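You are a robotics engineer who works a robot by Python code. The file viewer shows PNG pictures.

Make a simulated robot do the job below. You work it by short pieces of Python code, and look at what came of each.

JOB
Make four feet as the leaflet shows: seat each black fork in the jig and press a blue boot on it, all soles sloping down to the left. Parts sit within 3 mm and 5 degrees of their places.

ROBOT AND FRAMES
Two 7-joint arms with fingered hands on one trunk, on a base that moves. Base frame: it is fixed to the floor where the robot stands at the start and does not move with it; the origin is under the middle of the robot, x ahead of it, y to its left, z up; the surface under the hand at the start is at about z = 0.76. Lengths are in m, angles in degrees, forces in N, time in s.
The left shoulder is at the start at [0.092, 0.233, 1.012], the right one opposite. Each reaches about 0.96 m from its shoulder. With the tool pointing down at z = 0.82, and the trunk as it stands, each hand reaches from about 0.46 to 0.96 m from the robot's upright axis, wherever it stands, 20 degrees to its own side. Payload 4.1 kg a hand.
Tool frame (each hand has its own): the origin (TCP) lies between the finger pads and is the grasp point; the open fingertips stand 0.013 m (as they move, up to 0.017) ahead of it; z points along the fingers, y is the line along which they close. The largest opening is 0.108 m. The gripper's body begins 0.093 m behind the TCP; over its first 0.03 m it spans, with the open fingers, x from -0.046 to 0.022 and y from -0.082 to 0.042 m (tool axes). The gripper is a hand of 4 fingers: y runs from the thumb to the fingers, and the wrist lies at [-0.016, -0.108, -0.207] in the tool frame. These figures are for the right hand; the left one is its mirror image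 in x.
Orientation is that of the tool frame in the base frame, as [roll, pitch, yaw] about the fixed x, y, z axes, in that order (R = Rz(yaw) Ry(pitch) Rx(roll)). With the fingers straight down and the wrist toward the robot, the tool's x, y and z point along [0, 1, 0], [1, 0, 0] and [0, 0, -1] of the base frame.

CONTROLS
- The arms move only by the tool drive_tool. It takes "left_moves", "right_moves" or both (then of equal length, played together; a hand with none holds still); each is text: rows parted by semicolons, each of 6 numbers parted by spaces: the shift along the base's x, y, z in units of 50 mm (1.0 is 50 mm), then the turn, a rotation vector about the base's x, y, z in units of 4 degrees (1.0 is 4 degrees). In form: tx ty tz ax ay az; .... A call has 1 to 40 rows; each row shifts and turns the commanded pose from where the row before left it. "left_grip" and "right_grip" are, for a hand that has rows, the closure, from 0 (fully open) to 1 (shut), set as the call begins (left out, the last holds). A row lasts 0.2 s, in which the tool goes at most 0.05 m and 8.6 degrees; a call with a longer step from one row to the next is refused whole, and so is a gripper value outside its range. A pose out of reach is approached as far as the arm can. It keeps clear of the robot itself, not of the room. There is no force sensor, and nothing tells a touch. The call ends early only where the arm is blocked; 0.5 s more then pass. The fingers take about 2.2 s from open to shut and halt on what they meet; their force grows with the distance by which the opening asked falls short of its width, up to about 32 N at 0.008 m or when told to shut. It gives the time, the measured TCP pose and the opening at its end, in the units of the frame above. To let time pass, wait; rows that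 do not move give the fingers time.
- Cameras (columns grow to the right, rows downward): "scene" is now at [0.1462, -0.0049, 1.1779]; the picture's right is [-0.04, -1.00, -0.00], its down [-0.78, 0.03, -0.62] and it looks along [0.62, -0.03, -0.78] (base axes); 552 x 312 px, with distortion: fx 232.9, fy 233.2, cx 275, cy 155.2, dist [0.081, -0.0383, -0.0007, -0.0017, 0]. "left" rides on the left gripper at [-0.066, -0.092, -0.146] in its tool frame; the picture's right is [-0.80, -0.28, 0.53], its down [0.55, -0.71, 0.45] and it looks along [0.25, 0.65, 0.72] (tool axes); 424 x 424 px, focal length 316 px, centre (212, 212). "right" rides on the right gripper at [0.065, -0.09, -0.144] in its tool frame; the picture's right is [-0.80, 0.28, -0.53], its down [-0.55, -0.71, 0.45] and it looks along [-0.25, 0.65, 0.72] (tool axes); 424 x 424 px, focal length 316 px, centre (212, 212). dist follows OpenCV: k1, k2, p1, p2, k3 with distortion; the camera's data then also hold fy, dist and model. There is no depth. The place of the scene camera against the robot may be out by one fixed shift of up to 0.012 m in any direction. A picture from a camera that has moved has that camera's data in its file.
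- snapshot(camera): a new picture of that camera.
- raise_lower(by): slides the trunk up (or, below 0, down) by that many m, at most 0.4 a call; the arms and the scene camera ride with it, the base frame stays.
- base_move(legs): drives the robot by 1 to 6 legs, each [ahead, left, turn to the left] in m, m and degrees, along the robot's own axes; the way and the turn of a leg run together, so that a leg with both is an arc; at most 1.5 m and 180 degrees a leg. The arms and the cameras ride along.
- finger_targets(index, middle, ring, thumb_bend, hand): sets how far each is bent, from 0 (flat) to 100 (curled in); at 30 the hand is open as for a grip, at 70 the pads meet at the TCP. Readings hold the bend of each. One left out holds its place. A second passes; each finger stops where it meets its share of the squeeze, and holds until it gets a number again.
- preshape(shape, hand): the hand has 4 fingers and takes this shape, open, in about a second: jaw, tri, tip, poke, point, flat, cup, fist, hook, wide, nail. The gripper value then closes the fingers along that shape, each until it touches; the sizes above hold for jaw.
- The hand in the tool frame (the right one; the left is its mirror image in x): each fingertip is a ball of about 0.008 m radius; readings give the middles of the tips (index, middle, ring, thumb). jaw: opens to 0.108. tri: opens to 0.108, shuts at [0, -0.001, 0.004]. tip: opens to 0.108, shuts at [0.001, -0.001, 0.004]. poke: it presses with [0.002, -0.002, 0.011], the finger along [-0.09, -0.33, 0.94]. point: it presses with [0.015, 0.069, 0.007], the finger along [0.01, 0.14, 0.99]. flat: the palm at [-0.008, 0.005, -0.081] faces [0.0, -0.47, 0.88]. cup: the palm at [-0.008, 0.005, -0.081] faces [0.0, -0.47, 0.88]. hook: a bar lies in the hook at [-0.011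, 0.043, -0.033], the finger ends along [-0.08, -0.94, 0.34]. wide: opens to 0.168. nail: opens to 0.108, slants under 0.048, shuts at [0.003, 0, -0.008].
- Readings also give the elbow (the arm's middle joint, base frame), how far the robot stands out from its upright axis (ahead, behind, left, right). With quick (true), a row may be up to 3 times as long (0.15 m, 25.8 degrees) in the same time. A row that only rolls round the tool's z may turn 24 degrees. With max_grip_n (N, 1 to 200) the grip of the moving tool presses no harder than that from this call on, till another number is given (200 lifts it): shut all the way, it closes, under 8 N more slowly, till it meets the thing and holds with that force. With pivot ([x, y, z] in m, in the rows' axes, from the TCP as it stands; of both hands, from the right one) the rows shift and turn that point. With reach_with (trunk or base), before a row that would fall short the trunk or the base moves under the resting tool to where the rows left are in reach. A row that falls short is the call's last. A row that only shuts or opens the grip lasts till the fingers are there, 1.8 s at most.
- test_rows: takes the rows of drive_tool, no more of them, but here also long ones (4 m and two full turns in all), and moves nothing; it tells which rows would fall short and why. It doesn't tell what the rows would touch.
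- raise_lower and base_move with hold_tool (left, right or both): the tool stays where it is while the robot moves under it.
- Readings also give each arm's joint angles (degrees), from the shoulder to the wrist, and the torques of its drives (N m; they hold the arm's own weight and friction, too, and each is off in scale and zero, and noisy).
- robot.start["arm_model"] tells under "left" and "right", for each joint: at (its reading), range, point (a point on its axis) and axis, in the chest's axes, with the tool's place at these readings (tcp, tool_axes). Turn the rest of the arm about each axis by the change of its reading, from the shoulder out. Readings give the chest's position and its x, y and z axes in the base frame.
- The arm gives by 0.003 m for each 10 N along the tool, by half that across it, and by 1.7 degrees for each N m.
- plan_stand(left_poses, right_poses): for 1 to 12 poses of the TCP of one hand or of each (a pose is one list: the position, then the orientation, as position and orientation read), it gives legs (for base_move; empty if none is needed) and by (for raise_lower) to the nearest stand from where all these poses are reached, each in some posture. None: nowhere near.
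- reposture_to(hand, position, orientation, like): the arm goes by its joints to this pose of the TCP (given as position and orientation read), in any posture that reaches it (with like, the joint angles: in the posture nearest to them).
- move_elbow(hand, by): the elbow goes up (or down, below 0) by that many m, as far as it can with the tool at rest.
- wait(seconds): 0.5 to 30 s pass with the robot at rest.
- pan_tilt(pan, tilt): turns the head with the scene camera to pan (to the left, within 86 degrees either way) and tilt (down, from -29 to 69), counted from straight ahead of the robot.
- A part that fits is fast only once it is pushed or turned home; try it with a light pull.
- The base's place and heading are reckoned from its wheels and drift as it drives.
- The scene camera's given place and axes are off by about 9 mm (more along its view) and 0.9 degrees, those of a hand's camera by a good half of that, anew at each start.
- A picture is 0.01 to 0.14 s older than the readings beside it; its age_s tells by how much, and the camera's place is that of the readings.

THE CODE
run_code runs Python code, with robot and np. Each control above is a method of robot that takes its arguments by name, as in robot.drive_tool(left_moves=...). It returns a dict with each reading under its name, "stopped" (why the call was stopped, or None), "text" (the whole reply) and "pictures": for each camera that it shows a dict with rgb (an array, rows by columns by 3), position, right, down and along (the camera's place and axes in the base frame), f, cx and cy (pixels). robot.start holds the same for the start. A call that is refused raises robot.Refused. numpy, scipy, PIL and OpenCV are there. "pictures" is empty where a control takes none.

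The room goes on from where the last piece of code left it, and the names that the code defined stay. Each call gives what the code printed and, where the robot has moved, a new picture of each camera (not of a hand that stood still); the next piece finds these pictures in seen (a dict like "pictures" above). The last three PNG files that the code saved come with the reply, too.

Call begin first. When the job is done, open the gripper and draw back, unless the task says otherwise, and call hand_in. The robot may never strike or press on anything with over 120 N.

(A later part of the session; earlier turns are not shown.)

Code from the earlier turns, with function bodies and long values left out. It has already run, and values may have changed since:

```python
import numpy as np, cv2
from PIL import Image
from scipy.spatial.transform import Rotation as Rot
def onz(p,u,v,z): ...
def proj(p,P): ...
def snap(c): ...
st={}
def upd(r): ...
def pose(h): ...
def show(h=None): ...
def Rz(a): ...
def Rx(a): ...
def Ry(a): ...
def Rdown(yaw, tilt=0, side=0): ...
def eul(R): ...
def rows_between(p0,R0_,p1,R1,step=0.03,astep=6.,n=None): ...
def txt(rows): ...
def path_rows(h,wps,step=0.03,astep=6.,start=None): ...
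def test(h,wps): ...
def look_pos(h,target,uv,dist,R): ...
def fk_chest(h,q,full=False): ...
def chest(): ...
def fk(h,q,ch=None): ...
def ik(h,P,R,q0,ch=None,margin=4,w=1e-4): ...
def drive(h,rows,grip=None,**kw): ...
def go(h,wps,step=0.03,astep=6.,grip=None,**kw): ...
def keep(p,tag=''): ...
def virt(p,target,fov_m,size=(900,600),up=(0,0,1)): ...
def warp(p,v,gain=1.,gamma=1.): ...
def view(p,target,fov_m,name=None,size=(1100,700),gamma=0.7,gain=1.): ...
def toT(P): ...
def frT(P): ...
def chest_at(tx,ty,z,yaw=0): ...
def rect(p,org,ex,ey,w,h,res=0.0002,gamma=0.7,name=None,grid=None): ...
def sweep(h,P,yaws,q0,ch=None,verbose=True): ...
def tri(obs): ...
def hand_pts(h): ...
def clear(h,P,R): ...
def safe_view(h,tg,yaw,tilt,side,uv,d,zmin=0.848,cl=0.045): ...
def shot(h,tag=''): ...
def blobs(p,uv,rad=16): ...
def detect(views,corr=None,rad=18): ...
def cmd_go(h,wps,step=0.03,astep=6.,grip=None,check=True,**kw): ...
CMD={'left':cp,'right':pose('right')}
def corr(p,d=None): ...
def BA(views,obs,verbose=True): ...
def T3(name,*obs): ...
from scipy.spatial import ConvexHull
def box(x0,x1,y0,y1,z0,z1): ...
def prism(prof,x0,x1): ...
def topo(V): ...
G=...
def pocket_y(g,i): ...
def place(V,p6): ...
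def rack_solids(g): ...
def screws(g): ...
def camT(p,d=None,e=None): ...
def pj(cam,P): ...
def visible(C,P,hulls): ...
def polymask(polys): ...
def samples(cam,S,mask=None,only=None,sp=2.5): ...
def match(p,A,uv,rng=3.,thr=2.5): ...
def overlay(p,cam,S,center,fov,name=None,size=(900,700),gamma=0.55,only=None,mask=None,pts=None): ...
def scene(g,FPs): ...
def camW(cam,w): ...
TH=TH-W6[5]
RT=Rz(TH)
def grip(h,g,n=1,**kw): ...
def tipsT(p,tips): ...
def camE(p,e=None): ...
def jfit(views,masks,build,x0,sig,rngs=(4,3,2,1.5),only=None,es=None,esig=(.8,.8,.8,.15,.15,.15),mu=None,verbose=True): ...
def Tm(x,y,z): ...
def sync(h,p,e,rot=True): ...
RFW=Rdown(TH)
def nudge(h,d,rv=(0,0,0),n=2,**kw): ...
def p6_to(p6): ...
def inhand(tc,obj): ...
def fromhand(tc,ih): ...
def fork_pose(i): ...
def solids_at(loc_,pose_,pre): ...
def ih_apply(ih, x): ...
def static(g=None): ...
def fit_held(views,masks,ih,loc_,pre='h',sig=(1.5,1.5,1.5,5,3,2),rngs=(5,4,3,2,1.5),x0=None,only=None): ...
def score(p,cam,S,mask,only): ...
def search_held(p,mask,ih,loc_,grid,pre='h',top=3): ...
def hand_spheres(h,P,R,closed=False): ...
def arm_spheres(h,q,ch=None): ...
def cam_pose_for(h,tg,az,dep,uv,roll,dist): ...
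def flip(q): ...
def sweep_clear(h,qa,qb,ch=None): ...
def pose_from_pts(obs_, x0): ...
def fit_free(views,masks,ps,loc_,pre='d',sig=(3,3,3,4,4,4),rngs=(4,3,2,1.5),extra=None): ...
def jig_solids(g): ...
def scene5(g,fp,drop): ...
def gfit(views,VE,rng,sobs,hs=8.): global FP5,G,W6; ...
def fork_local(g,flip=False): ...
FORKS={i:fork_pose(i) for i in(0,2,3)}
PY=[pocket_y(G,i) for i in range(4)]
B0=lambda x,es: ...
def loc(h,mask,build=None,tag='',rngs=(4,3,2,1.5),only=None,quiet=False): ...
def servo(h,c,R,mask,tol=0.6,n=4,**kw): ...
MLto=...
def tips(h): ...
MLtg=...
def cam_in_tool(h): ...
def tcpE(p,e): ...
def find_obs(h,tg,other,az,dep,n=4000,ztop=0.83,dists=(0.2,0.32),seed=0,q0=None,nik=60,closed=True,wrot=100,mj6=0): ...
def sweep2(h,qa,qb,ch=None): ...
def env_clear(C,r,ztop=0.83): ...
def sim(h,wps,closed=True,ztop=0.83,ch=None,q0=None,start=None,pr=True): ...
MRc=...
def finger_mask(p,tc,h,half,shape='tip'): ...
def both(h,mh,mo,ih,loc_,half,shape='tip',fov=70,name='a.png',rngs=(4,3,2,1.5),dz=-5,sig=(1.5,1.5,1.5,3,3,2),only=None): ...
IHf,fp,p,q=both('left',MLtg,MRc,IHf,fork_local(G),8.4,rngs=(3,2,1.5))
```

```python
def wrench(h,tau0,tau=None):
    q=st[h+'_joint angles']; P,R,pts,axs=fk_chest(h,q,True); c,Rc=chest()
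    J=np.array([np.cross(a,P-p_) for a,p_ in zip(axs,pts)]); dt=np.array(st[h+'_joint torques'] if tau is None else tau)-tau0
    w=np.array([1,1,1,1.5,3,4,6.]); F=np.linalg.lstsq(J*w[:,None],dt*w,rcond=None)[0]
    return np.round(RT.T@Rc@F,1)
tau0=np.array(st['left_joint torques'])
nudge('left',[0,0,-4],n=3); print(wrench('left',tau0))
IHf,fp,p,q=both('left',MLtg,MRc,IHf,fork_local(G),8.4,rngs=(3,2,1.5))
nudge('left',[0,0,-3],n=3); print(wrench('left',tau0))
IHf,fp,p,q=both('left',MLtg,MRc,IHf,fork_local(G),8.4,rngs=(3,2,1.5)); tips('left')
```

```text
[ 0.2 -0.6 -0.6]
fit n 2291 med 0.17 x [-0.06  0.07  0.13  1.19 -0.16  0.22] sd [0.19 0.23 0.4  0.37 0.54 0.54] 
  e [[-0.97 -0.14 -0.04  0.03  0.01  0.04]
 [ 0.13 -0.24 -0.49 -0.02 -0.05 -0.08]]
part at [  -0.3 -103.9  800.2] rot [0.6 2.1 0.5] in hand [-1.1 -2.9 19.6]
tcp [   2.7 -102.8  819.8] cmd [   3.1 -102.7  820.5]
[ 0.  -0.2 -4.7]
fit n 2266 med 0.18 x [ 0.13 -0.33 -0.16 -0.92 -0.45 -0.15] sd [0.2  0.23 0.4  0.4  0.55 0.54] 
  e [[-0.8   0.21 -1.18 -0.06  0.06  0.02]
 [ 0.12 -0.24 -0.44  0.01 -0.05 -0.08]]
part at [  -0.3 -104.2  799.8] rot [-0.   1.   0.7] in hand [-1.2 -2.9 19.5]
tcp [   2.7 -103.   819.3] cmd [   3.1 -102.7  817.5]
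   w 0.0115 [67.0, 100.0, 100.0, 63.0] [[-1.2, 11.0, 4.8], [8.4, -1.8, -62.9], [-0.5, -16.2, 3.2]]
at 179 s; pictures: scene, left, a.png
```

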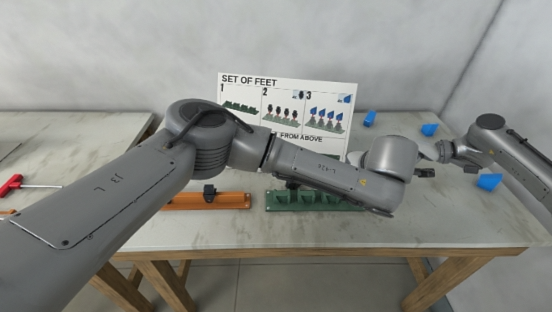

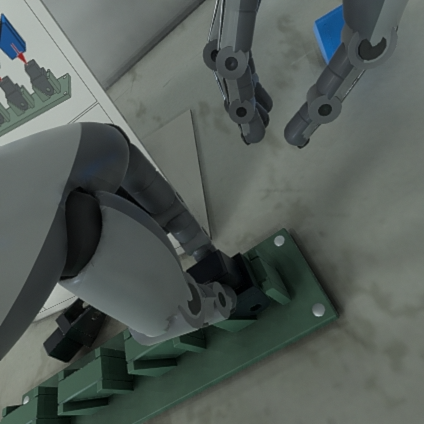

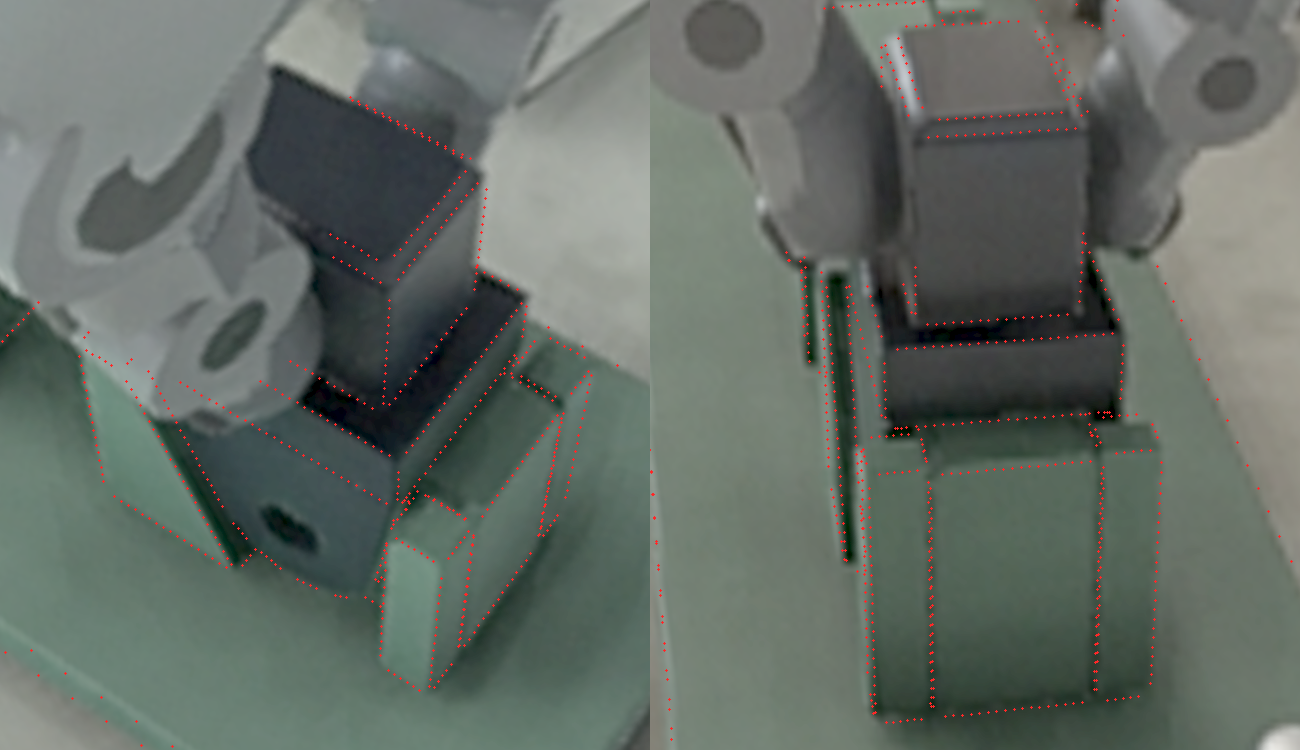

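```python
nudge('left',[0,0,1.5],n=1)
grip('left',0.6); tips('left')
nudge('left',[0,0,35],n=4)
p=shot('left','seated'); q=shot('right','seated')
ps,S=fit_free([p,q],[MLto,MRc|finger_mask(q,tcpE(p,np.zeros(6)),'left',21)],fp,fork_local(G),rngs=(3,2,1.5))
def prp(ps): print('pose',np.round(ps[0],1),np.round(Rot.from_matrix(ps[1]).as_euler('xyz',degrees=True),1))
prp(ps); FORKS[3]=ps
a=overlay(p,camE(p,p['e']),S,ps[0],80,size=(650,750),mask=MLto)['rgb']; b=overlay(q,camE(q,q['e']),S,ps[0],80,size=(650,750))['rgb']
Image.fromarray(np.hstack([a,b])).save('a.png')
```

```text
w 0.0455 [54.0, 94.0, 96.0, 53.0] [[0.0, 30.1, 3.7], [8.8, -3.8, -52.1], [3.6, -30.7, 3.3]]
fit n 2569 med 0.19 x [-0.42  0.67  0.09  0.79 -0.47 -0.22] sd [0.14 0.25 0.3  0.56 0.33 0.49] 
  e [[ 0.65 -0.49 -0.34 -0.01  0.02  0.07]
 [ 0.23 -0.42 -0.44 -0.01 -0.   -0.06]]
pose [  -0.7 -103.5  799.9] [0.8 0.5 0.4]
at 182 s; pictures: scene, left, a.png
```

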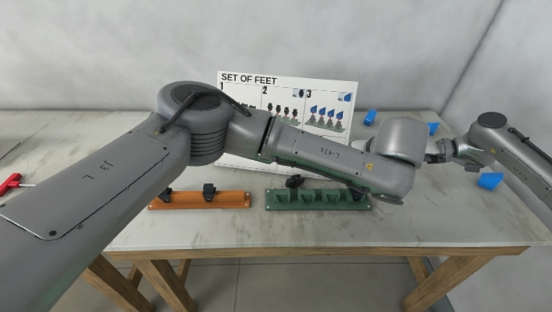

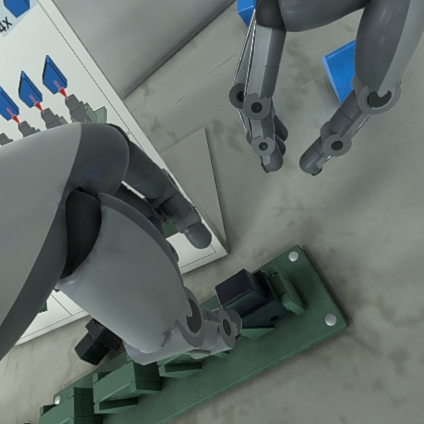

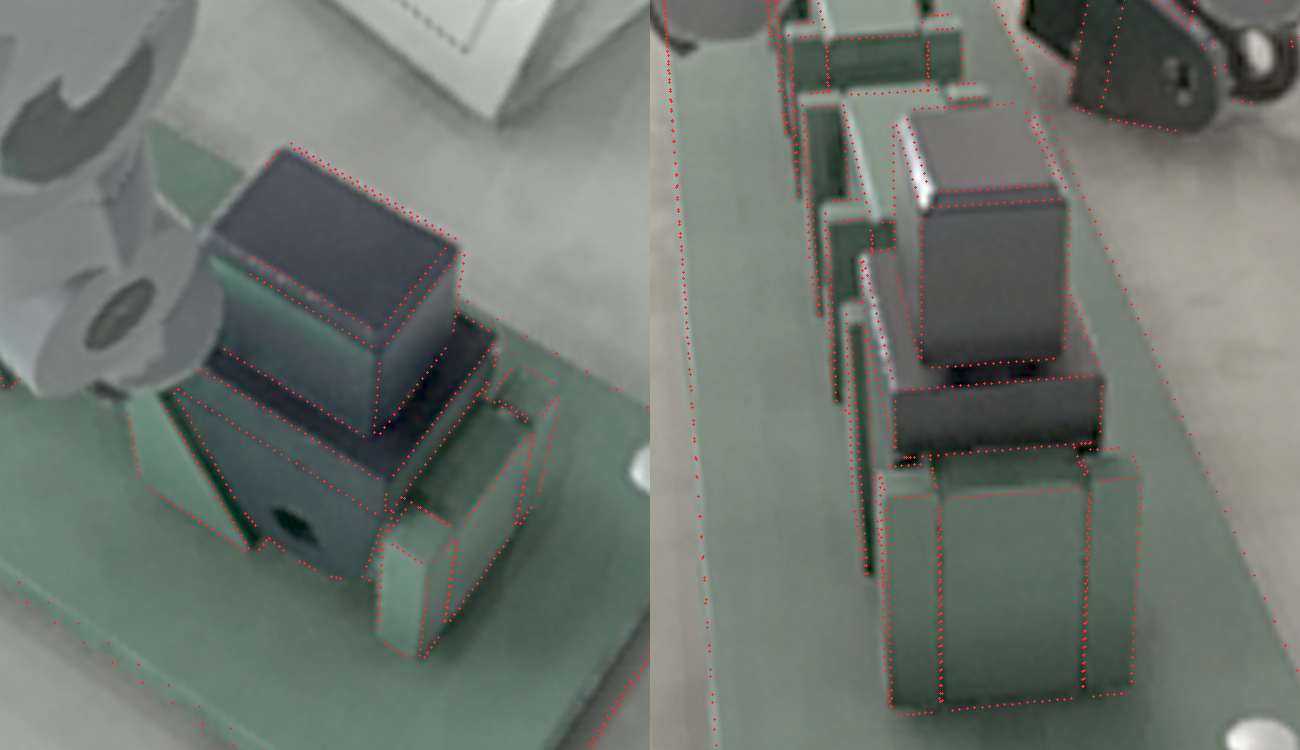

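```python
CMD['left']=(Tm(*tcpE(p,p['e'])[0]),RT@tcpE(p,p['e'])[1])
dc,dR=FORKS[1]; yawd=np.degrees(np.arctan2(dR[1,0],dR[0,0])); print(yawd)
pin=dc+dR@[0,0,20.]; print(pin)
def fing_spheres(h,half,shape='tip'):
    s=-1 if h=='left' else 1; xs=[0] if shape=='tip' else [9*s,-9*s]
    ch=[[(x,half+7,4,7.5),(x,half+17,-10,9),(x,half+22,-35,11),(x,half+20,-70,14)] for x in xs]+[[(0,-half-7,3,7.5),(-1*s,-half-18,-19,10.5),(-3*s,-half-28,-45,14),(-8*s,-half-35,-80,25)]]
    return np.array([np.array(a)*(1-t)+np.array(b)*t for c in ch for a,b in zip(c[:-1],c[1:]) for t in np.linspace(0,1,5)])
def solid_dist(P,V):
    # distance of points to a convex solid (exact enough: by sampling its faces)
    H=ConvexHull(V); w=np.array([(a,b,12-a-b) for a in range(13) for b in range(13-a)])/12.
    Q=np.vstack([w@V[s] for s in H.simplices]); d=np.linalg.norm(P[:,None]-Q[None],axis=2).min(1)
    ins=((P@H.equations[:,:3].T+H.equations[:,3])<0).all(1); return np.where(ins,-d,d)
def fing_clear(h,c,R,half,S,shape='tip',skip=()):
    F=fing_spheres(h,half,shape); P=F[:,:3]@R.T+c; out={}
    for k,V in S.items():
        if any(k.startswith(s) for s in skip): continue
        if k.endswith('plate'): d=(P[:,2]-V[:,2].max()-F[:,3]).min()
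        else:
            if np.linalg.norm(V.mean(0)-c)>150: continue
            d=(solid_dist(P,V)-F[:,3]).min()
        out[k]=round(float(d),1)
    return sorted(out.items(),key=lambda a:a[1])[:4]
for al in(25,30,35,40):
    R=Rdown(yawd,0,-al); c=pin-R@[-0.8,-1.5,3.5]
    print(al,np.round(c,1),fing_clear('left',c,R,14,static(),skip=('f1',)))
    Rp=RT@R
    q_=sim('left',[(Tm(0,80,880),RFW),(Tm(*(c-R[:,2]*70)),Rp),(Tm(*c),Rp),(Tm(*(c+[0,0,80])),Rp),(Tm(0,PY[0],880),Rdown(TH,0,77.5-al)),(Tm(0,PY[0],820),None)],ztop=0.8)
```

```text
31.894507295480746
[ 50.7022  77.76   779.6791]
25 [ 50.8  80.4 782.5] [('jpb0', -0.3), ('jblk0', 1.8), ('jplate', 3.2), ('jwb1', 3.2)]
  seg hand clr 0.044 arm clr 0.214 err 0.0000 j6 -88..-86 [ 86.  32. -87. 118.  47. -88. 110.]
  seg hand clr 0.032 arm clr 0.178 err 0.0000 j6 -94..-89 [ 69.  32. -82. 117.  28. -94. 141.]
  seg hand clr -0.006 arm clr 0.115 err 0.0000 j6 -92..-89 [ 65.  27. -85. 107.  22. -89. 141.]
  seg hand clr 0.009 arm clr 0.152 err 0.0000 j6 -95..-92 [ 71.  29. -79. 113.  30. -95. 139.]
  seg hand clr 0.050 arm clr 0.171 err 0.0000 j6 -113..-99 [  99.    8. -103.   95.   67. -113.   89.]
  seg hand clr 0.003 arm clr 0.117 err 0.0000 j6 -112..-110 [  94.    4. -107.   90.   63. -110.   90.]
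30 [ 50.7  80.6 782.3] [('jpb0', -2.5), ('jblk0', -0.7), ('jplate', 3.2), ('rplate', 3.2)]
  seg hand clr 0.044 arm clr 0.214 err 0.0000 j6 -88..-86 [ 86.  32. -87. 118.  47. -88. 110.]
  seg hand clr 0.026 arm clr 0.168 err 0.0000 j6 -92..-89 [ 65.  34. -81. 119.  21. -92. 142.]
  seg hand clr -0.008 arm clr 0.110 err 0.0000 j6 -89..-86 [ 62.  28. -84. 108.  16. -86. 143.]
  seg hand clr 0.009 arm clr 0.146 err 0.0000 j6 -92..-89 [ 68.  30. -79. 114.  24. -92. 140.]
  seg hand clr 0.049 arm clr 0.183 err 0.0000 j6 -113..-97 [  97.   11. -100.   98.   64. -113.   90.]
  seg hand clr 0.003 arm clr 0.128 err 0.0000 j6 -112..-110 [  92.    8. -104.   94.   60. -110.   92.]
35 [ 50.6  80.8 782.1] [('jpb0', -4.8), ('jblk0', -3.2), ('jplate', 3.1), ('rplate', 3.1)]
  seg hand clr 0.044 arm clr 0.214 err 0.0000 j6 -88..-86 [ 86.  32. -87. 118.  47. -88. 110.]
  seg hand clr 0.021 arm clr 0.153 err 0.0000 j6 -89..-88 [ 61.  35. -81. 120.  15. -89. 144.]
  seg hand clr -0.010 arm clr 0.104 err 0.0000 j6 -86..-83 [ 59.  29. -84. 108.  10. -83. 145.]
  seg hand clr 0.009 arm clr 0.137 err 0.0000 j6 -91..-87 [ 62.  30. -76. 115.  17. -91. 140.]
  seg hand clr 0.049 arm clr 0.163 err 0.0000 j6 -113..-95 [  94.   13.  -96.  100.   61. -113.   91.]
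  seg hand clr 0.003 arm clr 0.139 err 0.0000 j6 -111..-110 [  90.   11. -100.   97.   57. -110.   93.]
40 [ 50.5  81.  781.8] [('jpb0', -6.8), ('jblk0', -5.7), ('jpf0', 2.3), ('jplate', 3.1)]
  seg hand clr 0.044 arm clr 0.214 err 0.0000 j6 -88..-86 [ 86.  32. -87. 118.  47. -88. 110.]
  seg hand clr 0.015 arm clr 0.127 err 0.0000 j6 -88..-86 [ 56.  36. -79. 121.   7. -86. 145.]
  seg hand clr -0.013 arm clr 0.098 err 0.0000 j6 -84..-80 [ 55.  29. -82. 108.   4. -80. 146.]
  seg hand clr 0.009 arm clr 0.115 err 0.0000 j6 -88..-84 [ 59.  30. -74. 116.  11. -88. 141.]
  seg hand clr 0.049 arm clr 0.150 err 0.0000 j6 -113..-93 [  91.   16.  -92.  103.   57. -113.   92.]
  seg hand clr 0.004 arm clr 0.148 err 0.0000 j6 -111..-110 [  87.   13.  -97.   99.   53. -110.   94.]
at 182 s; pictures: none, as the robot has not moved
```

```python
for al in(10,15,20):
    R=Rdown(yawd,0,-al); c=pin-R@[-0.8,-1.5,3.5]
    print(al,np.round(c,1),fing_clear('left',c,R,14,static(),skip=('f1',)))
    Rp=RT@R
    for yy in(245,370):
        q_=sim('left',[(Tm(*(c+[0,0,90])),Rp),(Tm(0,yy,880),Rdown(TH,0,77.5-al)),(Tm(0,yy,820),None)],ztop=0.8)
```

```text
10 [ 51.2  79.7 783. ] [('jwb1', 0.7), ('jplate', 3.4), ('rplate', 3.4), ('jblk1', 4.7)]
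  seg hand clr 0.042 arm clr 0.210 err 0.0000 j6 -98..-88 [ 82.  26. -83. 107.  48. -98. 134.]
  seg hand clr 0.059 arm clr 0.130 err 0.0000 j6 -113..-102 [ 103.   17. -118.  110.   68. -113.   91.]
  seg hand clr 0.003 arm clr 0.079 err 0.0000 j6 -112..-112 [  97.   13. -122.  104.   65. -112.   92.]
  seg hand clr 0.042 arm clr 0.210 err 0.0000 j6 -98..-88 [ 82.  26. -83. 107.  48. -98. 134.]
  seg hand clr 0.059 arm clr 0.130 err 0.0000 j6 -113..-101 [  99.   34. -124.  122.   54. -113.   90.]
  seg hand clr 0.003 arm clr 0.079 err 0.0000 j6 -112..-112 [  93.   30. -126.  117.   51. -112.   93.]
15 [ 51.1  80.  782.9] [('jwb1', 1.3), ('jplate', 3.3), ('rplate', 3.3), ('jpb0', 4.4)]
  seg hand clr 0.042 arm clr 0.209 err 0.0000 j6 -97..-87 [ 80.  28. -83. 110.  44. -97. 137.]
  seg hand clr 0.058 arm clr 0.144 err 0.0000 j6 -113..-100 [ 101.   21. -115.  112.   65. -113.   91.]
  seg hand clr 0.003 arm clr 0.092 err 0.0000 j6 -112..-111 [  95.   17. -118.  107.   61. -111.   93.]
  seg hand clr 0.042 arm clr 0.209 err 0.0000 j6 -97..-87 [ 80.  28. -83. 110.  44. -97. 137.]
  seg hand clr 0.058 arm clr 0.144 err 0.0000 j6 -113..-99 [  96.   38. -119.  124.   51. -113.   89.]
  seg hand clr 0.003 arm clr 0.092 err 0.0000 j6 -112..-112 [  90.   35. -122.  119.   47. -112.   92.]
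20 [ 50.9  80.2 782.7] [('jpb0', 2.0), ('jwb1', 2.2), ('jplate', 3.2), ('rplate', 3.2)]
  seg hand clr 0.042 arm clr 0.205 err 0.0000 j6 -95..-87 [ 78.  29. -83. 112.  39. -95. 140.]
  seg hand clr 0.058 arm clr 0.158 err 0.0000 j6 -113..-98 [  99.   24. -111.  114.   62. -113.   92.]
  seg hand clr 0.003 arm clr 0.105 err 0.0000 j6 -112..-111 [  93.   21. -114.  109.   58. -111.   94.]
  seg hand clr 0.042 arm clr 0.205 err 0.0000 j6 -95..-87 [ 78.  29. -83. 112.  39. -95. 140.]
  seg hand clr 0.058 arm clr 0.158 err 0.0000 j6 -113..-97 [  93.   42. -114.  125.   48. -113.   88.]
  seg hand clr 0.003 arm clr 0.105 err 0.0000 j6 -112..-112 [  87.   39. -117.  120.   43. -112.   90.]
at 182 s; pictures: none, as the robot has not moved
```

```python
al=20; R=Rdown(yawd,0,-al); c=pin-R@[-0.8,-1.0,3.5]; Rp=RT@R
for b in(10,20,30): print(b,fing_clear('left',c-R[:,2]*b,R,14,static(),skip=('f1',)))
cc=toT(CMD['left'][0])*1000
cmd_go('left',[(Tm(cc[0],cc[1],885),None),(Tm(0,70,885),RFW),(Tm(*(c-R[:,2]*70)),Rp)],step=0.025,grip=0.74); tips('left')
MLtm=polymask([[(0,140),(75,118),(118,120),(140,140),(178,178),(208,215),(224,245),(216,264),(200,266),(215,284),(236,290),(240,322),(215,334),(175,345),(132,350),(120,322),(60,295),(0,370)]])
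p=servo('left',c-R[:,2]*70,Rp,MLtm,tol=2,n=1)
cmd_go('left',[(Tm(*(c-R[:,2]*25)),Rp)],step=0.01)
p=servo('left',c-R[:,2]*25,Rp,MLtm,tol=1,n=2)
overlay(p,camE(p,p['e']),static(),pin,110,'a.png',mask=MLtm,pts=[pin]);
```

```text
10 [('jpb0', 3.3), ('jwb1', 6.3), ('jblk0', 6.7), ('jblk1', 9.4)]
20 [('jpb0', 5.5), ('jblk0', 9.9), ('jwb1', 11.5), ('jblk1', 14.8)]
30 [('jpb0', 9.1), ('jblk0', 13.7), ('jwb1', 16.8), ('jblk1', 20.3)]
left T [ 38.6  99.3 849.5] err [ 0.7 -1.   1. ] [-0.    0.    0.07] w 0.0259
   w 0.0259 [59.0, 93.0, 95.0, 60.0] [[-0.3, 20.7, 5.2], [9.6, -4.0, -50.4], [0.9, -23.4, 3.2]]
  servo off [0.7 1.3 0.3] [ 0.11  0.28 -0.1 ] e [-0.7  0.8  0.1]
left T [ 44.5  85.3 808.3] err [-1.5 -1.9  2.1] [ 0.15 -0.24  0.38] w 0.0259
  servo off [-0.  -1.4  0.3] [ 0.12 -0.13  0.34] e [-0.7 -0.4  0.3]
  servo off [ 0.  -0.1  0. ] [ 0.07 -0.15  0.06] e [ 0.7 -1.2 -1.1]
at 188 s; pictures: scene, left, a.png
```

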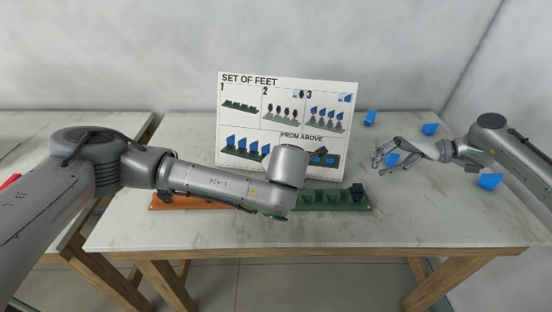

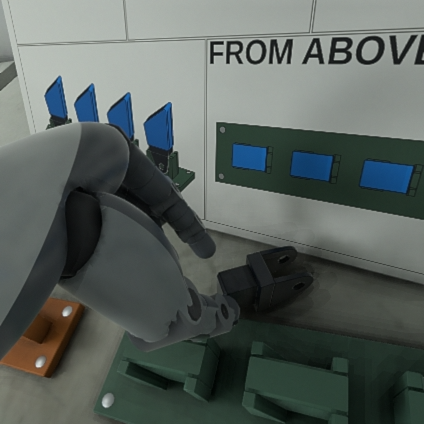

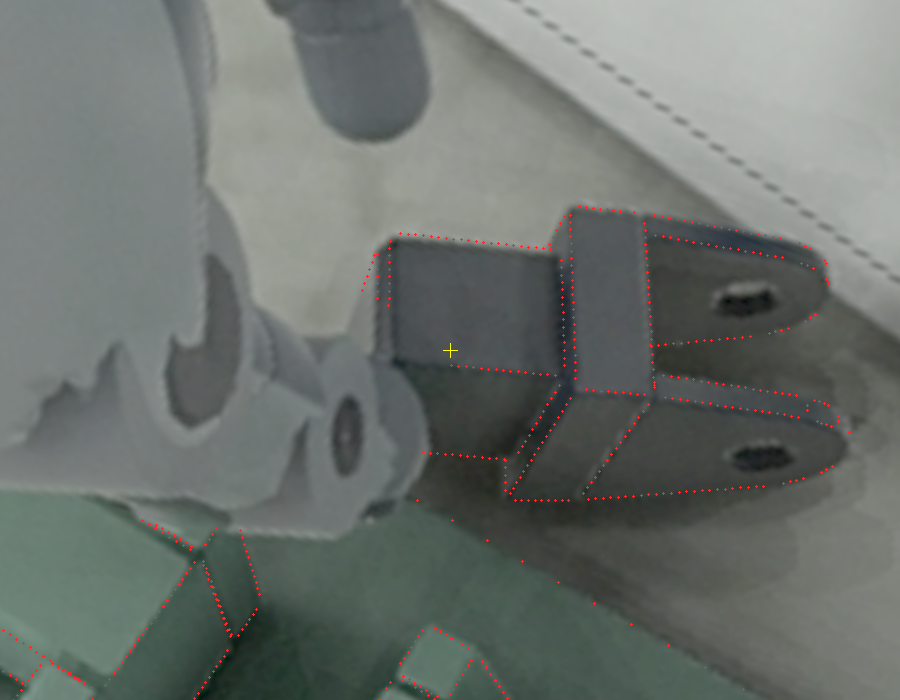

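```python
tau0=np.array(st['left_joint torques'])
cmd_go('left',[(Tm(*c),Rp)],step=0.005); print(wrench('left',tau0))
p=servo('left',c,Rp,MLtm,tol=1.3,n=2)
a=overlay(p,camE(p,p['e']),static(),pin,90,mask=MLtm,pts=[pin],size=(650,650))['rgb']
if np.abs(p['c']-c).max()<1.8:
    grip('left',1.0,max_grip_n=12); tips('left')
    p=loc('left',MLtg); IH=inhand((p['c'],p['R']),FORKS[1]); F1d=FORKS.pop(1)
    MLtg2=polymask([[(0,140),(75,118),(118,120),(140,140),(175,182),(205,218),(224,250),(216,262),(200,268),(222,280),(233,296),(224,315),(175,340),(135,346),(122,320),(60,295),(0,370)]])
    IHf,fp,S=fit_held([p],[MLtg2],IH,fork_local(G),rngs=(4,3,2,1.5))
    b=overlay(p,camE(p,p['e']),S,pin,90,mask=MLtg2,size=(650,650))['rgb']; a=np.hstack([a,b])
Image.fromarray(a).save('a.png')
```

```text
left T [ 49.4  78.1 784.1] err [-1.1 -1.8  1.4] [-0.17 -0.11 -0.13] w 0.0259
[ 0.7 -0.1 -0.6]
  servo off [-0.4  0.1 -0.2] [-0.21  0.09 -0.09] e [ 0.1 -1.2 -0.6]
   w 0.012 [65.0, 96.0, 98.0, 65.0] [[-1.2, 13.4, 3.7], [8.2, -3.9, -56.3], [-0.3, -15.6, 2.7]]
left seen at [ 50.1  80.3 782.6] vs cmd [-0.   0.3  0.1] [0.01 0.03 0.03] e [ 0.  -0.9 -0.6  0.1 -0.   0. ]
fit n 1197 med 0.16 x [-0.13  0.08 -0.92  1.08  1.78  2.17] sd [0.26 0.62 0.94 0.65 0.62 0.58] 
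  e [[ 0.05 -0.92 -0.68  0.11 -0.03  0.01]]
part at [ 60.   61.1 775.7] rot [-76.2   0.7  29.5] in hand [-17.9  -1.7  13.8]
at 190 s; pictures: scene, left, a.png
```

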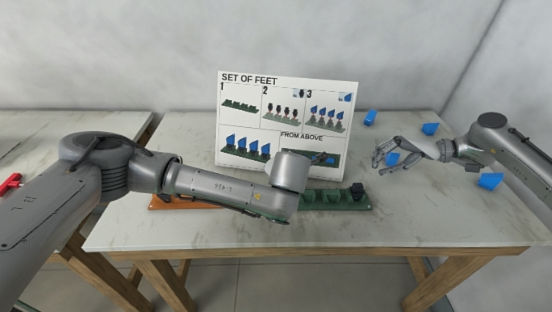

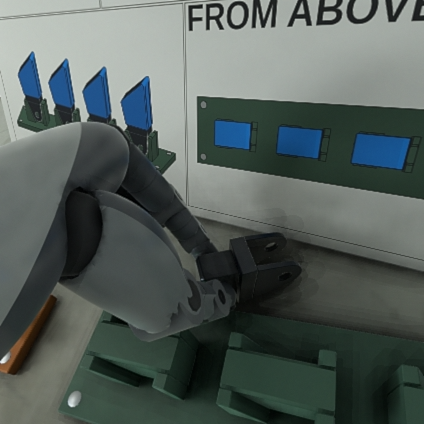

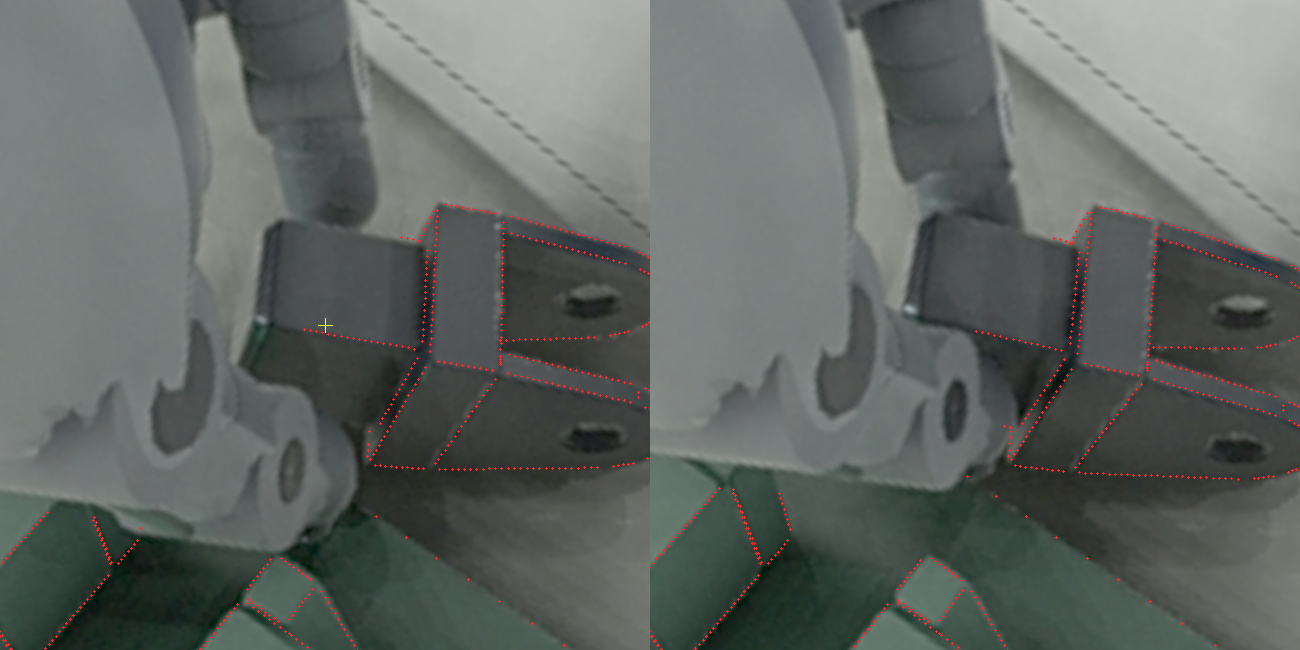

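```python
nudge('left',[0,0,8],n=3); ims=[]
for k in range(2):
    p=shot('left','test'); tips('left')
    IHf,fp,S=fit_held([p],[MLtg2],IHf,fork_local(G),rngs=(5,4,3,2,1.5))
    ims.append(overlay(p,camE(p,p['e']),S,fp[0],90,size=(650,650),mask=MLtg2)['rgb'])
    if k<1: upd(robot.wait(seconds=8))
Image.fromarray(np.hstack(ims)).save('a.png')
```

```text
w 0.0108 [65.0, 100.0, 100.0, 66.0] [[-0.6, 13.2, 5.8], [9.0, -2.1, -63.2], [0.1, -14.5, 3.3]]
fit n 1202 med 0.16 x [-0.23  0.19 -0.42 -0.18  0.22  0.29] sd [0.24 0.59 0.91 0.42 0.61 0.53] 
  e [[-0.06 -0.12 -0.35  0.11 -0.05 -0.07]]
part at [ 60.2  60.2 784. ] rot [-76.1   0.5  29.3] in hand [-18.   -1.6  13.5]
   w 0.0108 [65.0, 100.0, 100.0, 66.0] [[-0.6, 13.2, 5.8], [9.0, -2.1, -63.2], [0.1, -14.5, 3.3]]
fit n 1183 med 0.15 x [-0.01 -0.   -0.09  0.24 -0.02 -0.03] sd [0.24 0.6  0.92 0.43 0.62 0.54] 
  e [[-0.02 -0.05 -0.38  0.12 -0.05 -0.08]]
part at [ 60.3  60.4 783.8] rot [-76.1   0.7  29.2] in hand [-18.1  -1.6  13.4]
at 199 s; pictures: scene, left, a.png
```

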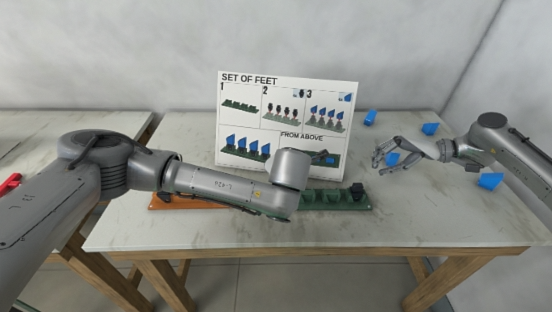

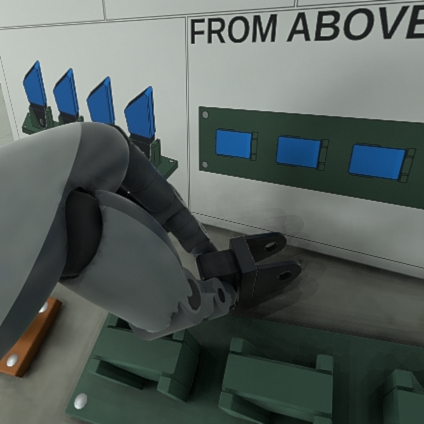

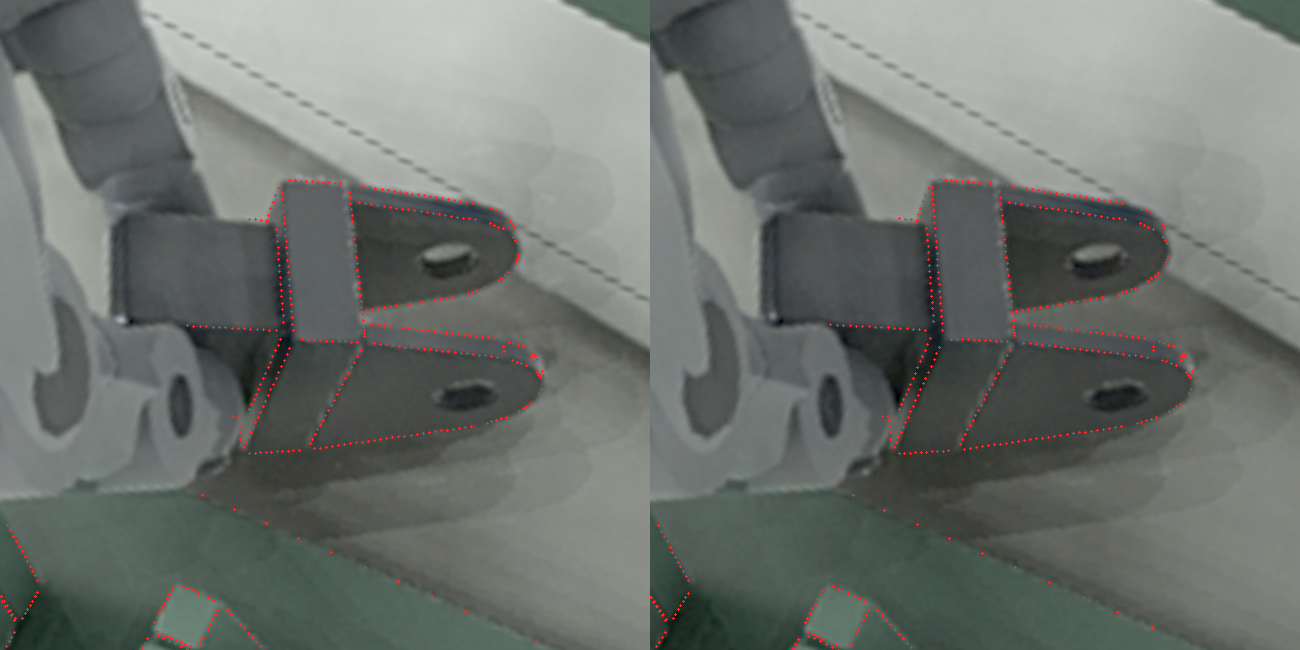

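```python
def tool_for(ih,c,R=np.eye(3)):
    Rt=R@ih[1].T; return np.array(c,float)-Rt@ih[0],Rt
CMD['left']=(Tm(*tcpE(p,p['e'])[0]),RT@tcpE(p,p['e'])[1])
cc=toT(CMD['left'][0])*1000
cmd_go('left',[(Tm(cc[0],cc[1],815),None),(Tm(25,95,880),None)],step=0.012)
ct,Rt=tool_for(IHf,[0,PY[0]+1.2,800]); print(ct,np.round(eul(Rt)))
print(fing_clear('left',ct,Rt,8,static()))
wps=[(Tm(*(ct+[0,0,60])),RT@Rt),(Tm(*ct),None)]
sim('left',wps,ztop=0.8)
rows=path_rows('left',wps,0.02,6,start=CMD['left']); print(robot.test_rows(left_moves=txt(rows))['text'])
```

```text
left T [ 22.9  95.3 882.5] err [-2.1  0.3  2.5] [ 0.04 -0.24 -0.05] w 0.0108
[  0.5893 105.423  822.5053] [175. -56.  94.]
[('jblk0', 14.6), ('jwf0', 17.7), ('jwb0', 17.9), ('jpf0', 19.8)]
  seg hand clr 0.064 arm clr 0.162 err 0.0000 j6 -113..-101 [ 101.    5. -107.   93.   69. -113.   90.]
  seg hand clr 0.006 arm clr 0.109 err 0.0000 j6 -110..-110 [  96.    1. -112.   88.   66. -110.   91.]
every row is in reach
left fingertips at the last pose, as now bent (base frame): [[0.407, 0.052, 0.822], [0.4, -0.001, 0.868], [0.396, 0.002, 0.887], [0.381, 0.046, 0.823]]
at 202 s; pictures: scene, left
```

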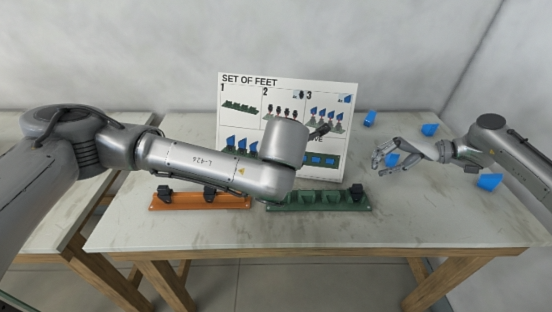

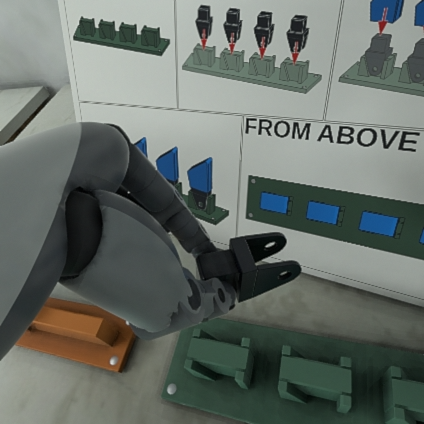

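```python
cmd_go('left',wps[:1],step=0.02,astep=5); show('left'); tips('left')
cmd_go('left',[(Tm(*(ct+[0,0,38])),None)],step=0.008)
IHf,fp,p,q=both('left',MLtg2,MRc,IHf,fork_local(G),8.4,fov=90); print(PY[0]+1.2)
```

```text
left T [  1.  104.6 884.5] err [ 0.5 -0.8  2. ] [ 0.05  0.06 -0.09] w 0.0108
left [0.3953, 0.0461, 0.8845] [175.4, -55.9, 104.1] w 0.0108 q [108.9, 3.6, -112.5, 94.4, 76.3, -106.1, 92.6] elb [0.2334, 0.1362, 1.2117]
base [-0.1881, -0.021, 9.2] chest [-0.1815, -0.0213, 1.1165] out [0.723, 0.289, 0.315, 0.616] t 205.5
   w 0.0108 [65.0, 100.0, 100.0, 66.0] [[-0.6, 13.2, 5.8], [9.0, -2.1, -63.2], [0.1, -14.5, 3.3]]
left T [ -0.6 104.6 861.2] err [-1.2 -0.8  0.7] [ 0.05  0.12 -0.  ] w 0.0108
fit n 3119 med 0.20 x [-0.1   0.03  0.38 -0.27 -0.09  0.02] sd [0.18 0.33 0.55 0.37 0.56 0.41] 
  e [[-0.66  0.88  2.82 -0.    0.14 -0.02]
 [ 0.16 -0.54 -0.15 -0.04 -0.02 -0.03]]
part at [ -0.1 108.3 840.3] rot [-0.2  0.2 -0.2] in hand [-18.2  -1.5  13.7]
tcp [  0.6 107.1 863.1] cmd [  0.6 105.4 860.5]
106.39555482979384
at 206 s; pictures: scene, left, a.png
```

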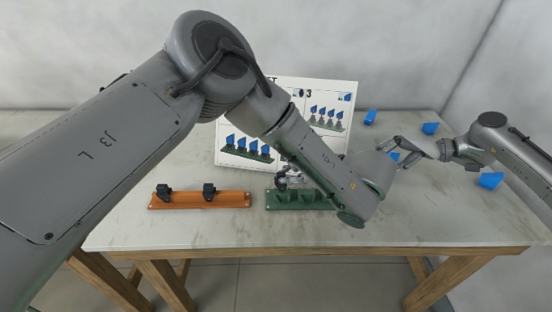

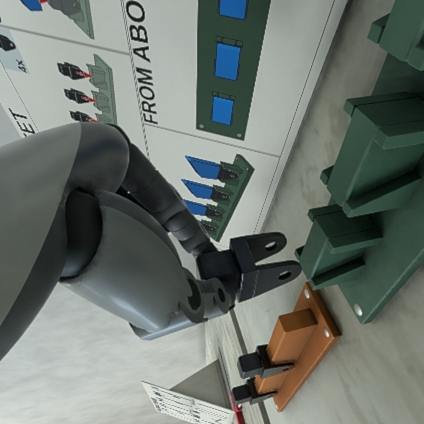

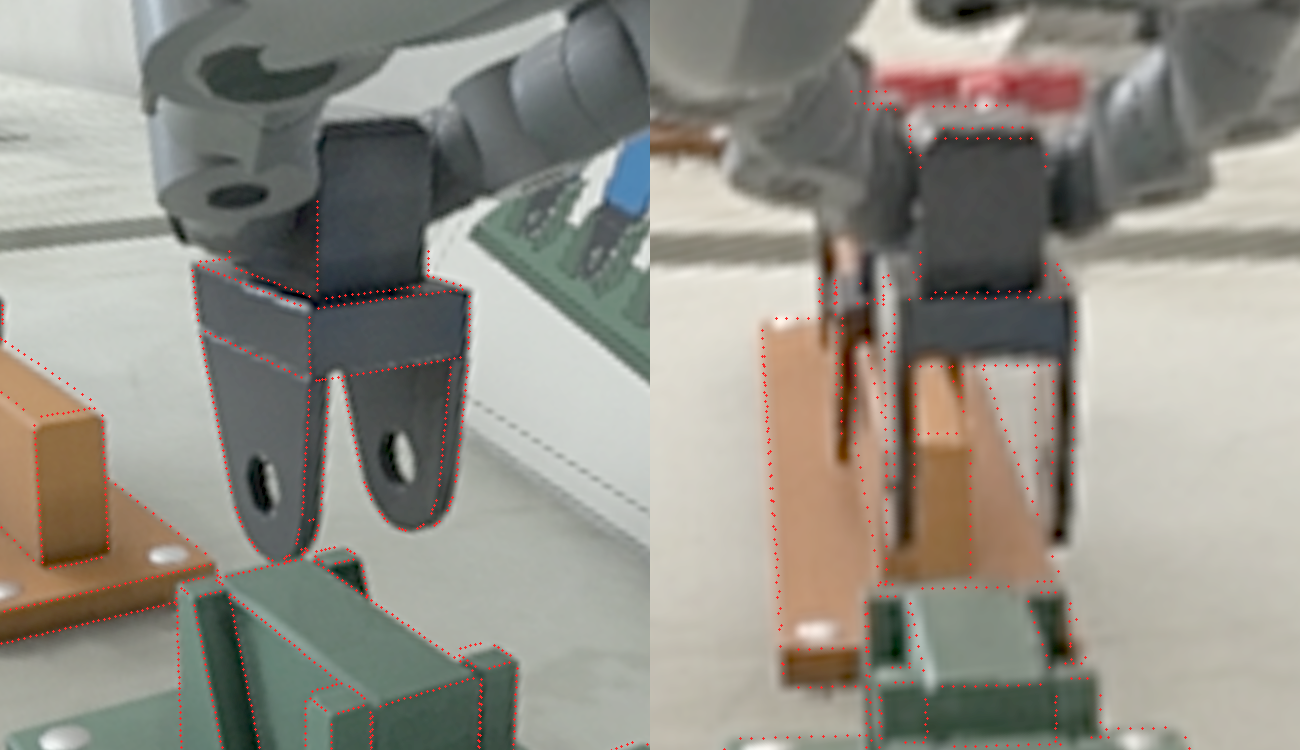

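```python
def descend(h,mh,mo,ih,loc_,half,tgt,zs,tolx=1.2,toly=2.0,shape='tip',fov=80,dz=-5):
    global LAST
    tau0=np.array(st[h+'_joint torques']); fp=LAST
    for z in zs:
        d=np.array([tgt[0],tgt[1],z])-fp[0]; d[:2]*=0.7
        nudge(h,d,n=max(2,int(abs(d[2])/3)))
        ih,fp,p,q=both(h,mh,mo,ih,loc_,half,shape,rngs=(3,2,1.5),fov=fov,dz=dz); LAST=fp; F=wrench(h,tau0); print('  F',F)
        if abs(fp[0][0]-tgt[0])>tolx or abs(fp[0][1]-tgt[1])>toly or np.abs(F).max()>6: print('HALT'); break
    return ih,fp,p,q
LAST=fp
IHf,fp,p,q=descend('left',MLtg2,MRc,IHf,fork_local(G),8.4,(0,PY[0]+1.2),[832,828.5,822,812,803.5])
```

```text
fit n 3208 med 0.20 x [ 0.07  0.13  0.14  0.09 -0.22  0.13] sd [0.17 0.33 0.54 0.38 0.56 0.41] 
  e [[-0.66 -0.56  1.07 -0.03  0.09  0.05]
 [ 0.28 -0.62 -0.3  -0.06  0.01 -0.04]]
part at [  0.4 107.2 830.6] rot [-0.4  0.4 -0.3] in hand [-18.1  -1.5  13.8]
tcp [  1.  106.  853.4] cmd [  0.6 104.1 852.2]
  F [ 1.4  0.5 -1.3]
fit n 3203 med 0.20 x [ 0.04  0.12  0.2  -0.1  -0.01  0.04] sd [0.18 0.33 0.54 0.38 0.57 0.42] 
  e [[-0.81  0.71  0.72  0.02  0.1  -0.07]
 [ 0.2  -0.52  0.02 -0.07 -0.01 -0.03]]
part at [ -0.  107.4 828.3] rot [-0.5  0.3 -0.4] in hand [-18.1  -1.3  14. ]
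tcp [  0.4 106.  851.2] cmd [  0.4 103.5 850.1]
  F [ 0.4  0.5 -1.1]
fit n 3218 med 0.21 x [ 0.04 -0.22 -0.18 -0.18  0.3  -0.38] sd [0.18 0.34 0.54 0.43 0.62 0.48] 
  e [[-0.22  0.65  0.74 -0.08  0.06 -0.1 ]
 [ 0.28 -0.56 -0.28 -0.08  0.   -0.02]]
part at [  0.2 105.8 822.1] rot [-0.2 -0.1 -0.3] in hand [-18.   -1.4  13.9]
tcp [  0.7 104.4 844.8] cmd [  0.4 102.8 843.8]
  F [ 0.6  1.  -1.7]
fit n 3146 med 0.20 x [-0.05  0.21 -0.06  1.05 -0.14  0.75] sd [0.19 0.33 0.55 0.49 0.63 0.51] 
  e [[-0.23  0.44  0.74 -0.04  0.1   0.01]
 [ 0.31 -0.48 -0.26 -0.04  0.   -0.01]]
part at [  0.1 106.  812.1] rot [-0.3  1.1  0.2] in hand [-18.1  -1.7  13.8]
tcp [  0.8 104.8 834.9] cmd [  0.2 103.3 833.7]
  F [ 0.2 -0.  -1.2]
fit n 3114 med 0.21 x [ 0.06  0.15  0.35 -0.04 -0.01 -0.2 ] sd [0.21 0.34 0.59 0.5  0.69 0.54] 
  e [[-1.16  0.16  1.41 -0.02  0.14 -0.06]
 [ 0.26 -0.43 -0.26 -0.04 -0.    0.  ]]
part at [ -0.8 106.4 804.6] rot [-0.3  0.9  0.2] in hand [-18.   -1.5  14.1]
tcp [ -0.3 104.9 827.5] cmd [  0.2 103.5 825.1]
  F [-0.3  0.3 -0.6]
at 210 s; pictures: scene, left, a.png
```

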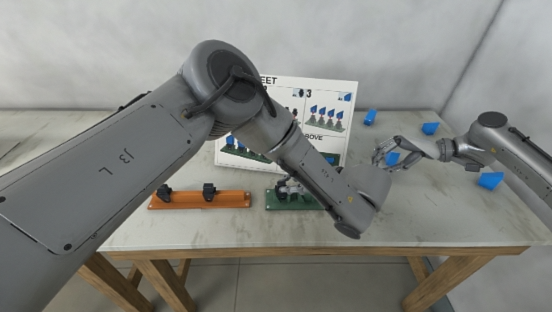

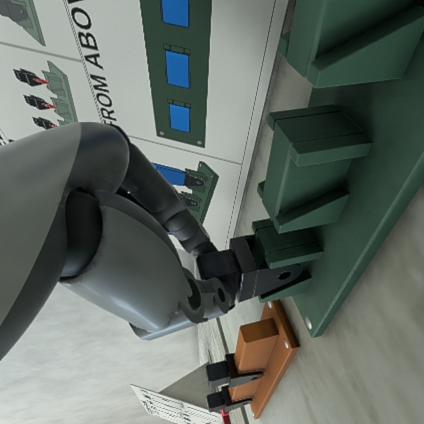

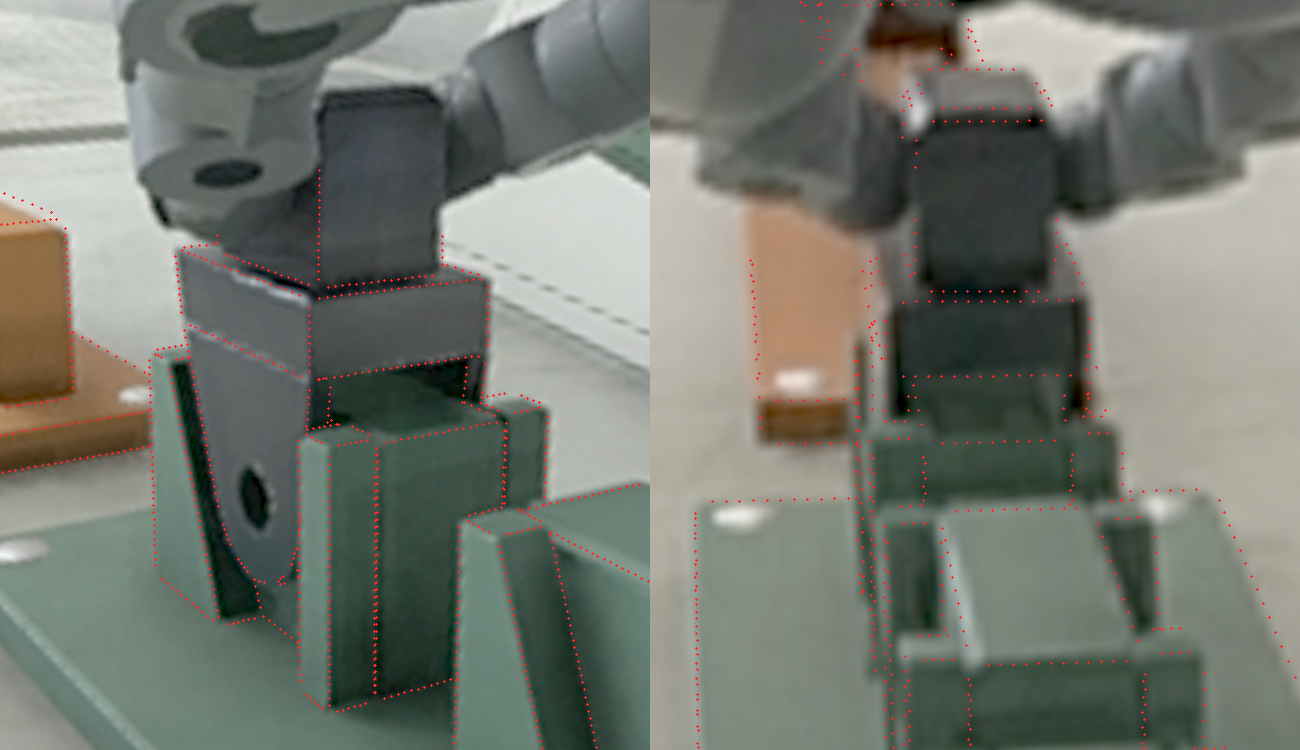

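```python
tau0=np.array(st['left_joint torques'])
nudge('left',[0.3,0,-6.5],n=4); print(wrench('left',tau0))
IHf,fp,p,q=both('left',MLtg2,MRc,IHf,fork_local(G),8.4,rngs=(3,2,1.5))
if fp[0][2]<800.8:
    nudge('left',[0,0,1],n=1); grip('left',0.62); tips('left')
    nudge('left',[0,-5,30],n=4)
    p=shot('left','seated'); q=shot('right','seated')
    ps,S=fit_free([p,q],[MLto,MRc|finger_mask(q,tcpE(p,np.zeros(6)),'left',21)],fp,fork_local(G),rngs=(3,2,1.5))
    prp(ps); FORKS[1]=ps; CMD['left']=(Tm(*tcpE(p,p['e'])[0]),RT@tcpE(p,p['e'])[1])
    overlay(p,camE(p,p['e']),S,ps[0],80,'b.png',size=(650,750),mask=MLto)
```

```text
[-0.8 -0.1 -3.8]
fit n 3069 med 0.22 x [ 0.2   0.05  0.36  0.34 -0.86  0.09] sd [0.25 0.35 0.64 0.53 0.72 0.64] 
  e [[ 0.09  1.08  0.76 -0.    0.04 -0.01]
 [ 0.34 -0.52 -0.27 -0.07  0.02 -0.  ]]
part at [ -0.2 105.9 798.8] rot [-1.1  1.1  0.4] in hand [-18.   -1.5  14.2]
tcp [  0.3 104.3 821.8] cmd [  0.5 103.5 818.6]
   w 0.0391 [54.0, 93.0, 95.0, 55.0] [[0.2, 28.9, 5.3], [9.5, -3.6, -50.8], [2.6, -29.2, 2.8]]
fit n 3139 med 0.20 x [ 0.12  0.07  0.83  0.39 -0.2  -0.32] sd [0.26 0.57 0.22 0.61 0.43 0.56] 
  e [[-0.26  0.64  0.59 -0.02  0.07 -0.08]
 [ 0.2  -0.65 -0.18 -0.04  0.03 -0.04]]
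pose [ -0.1 106.  799.7] [-0.7  0.9  0.1]
at 215 s; pictures: scene, left, a.png, b.png
```

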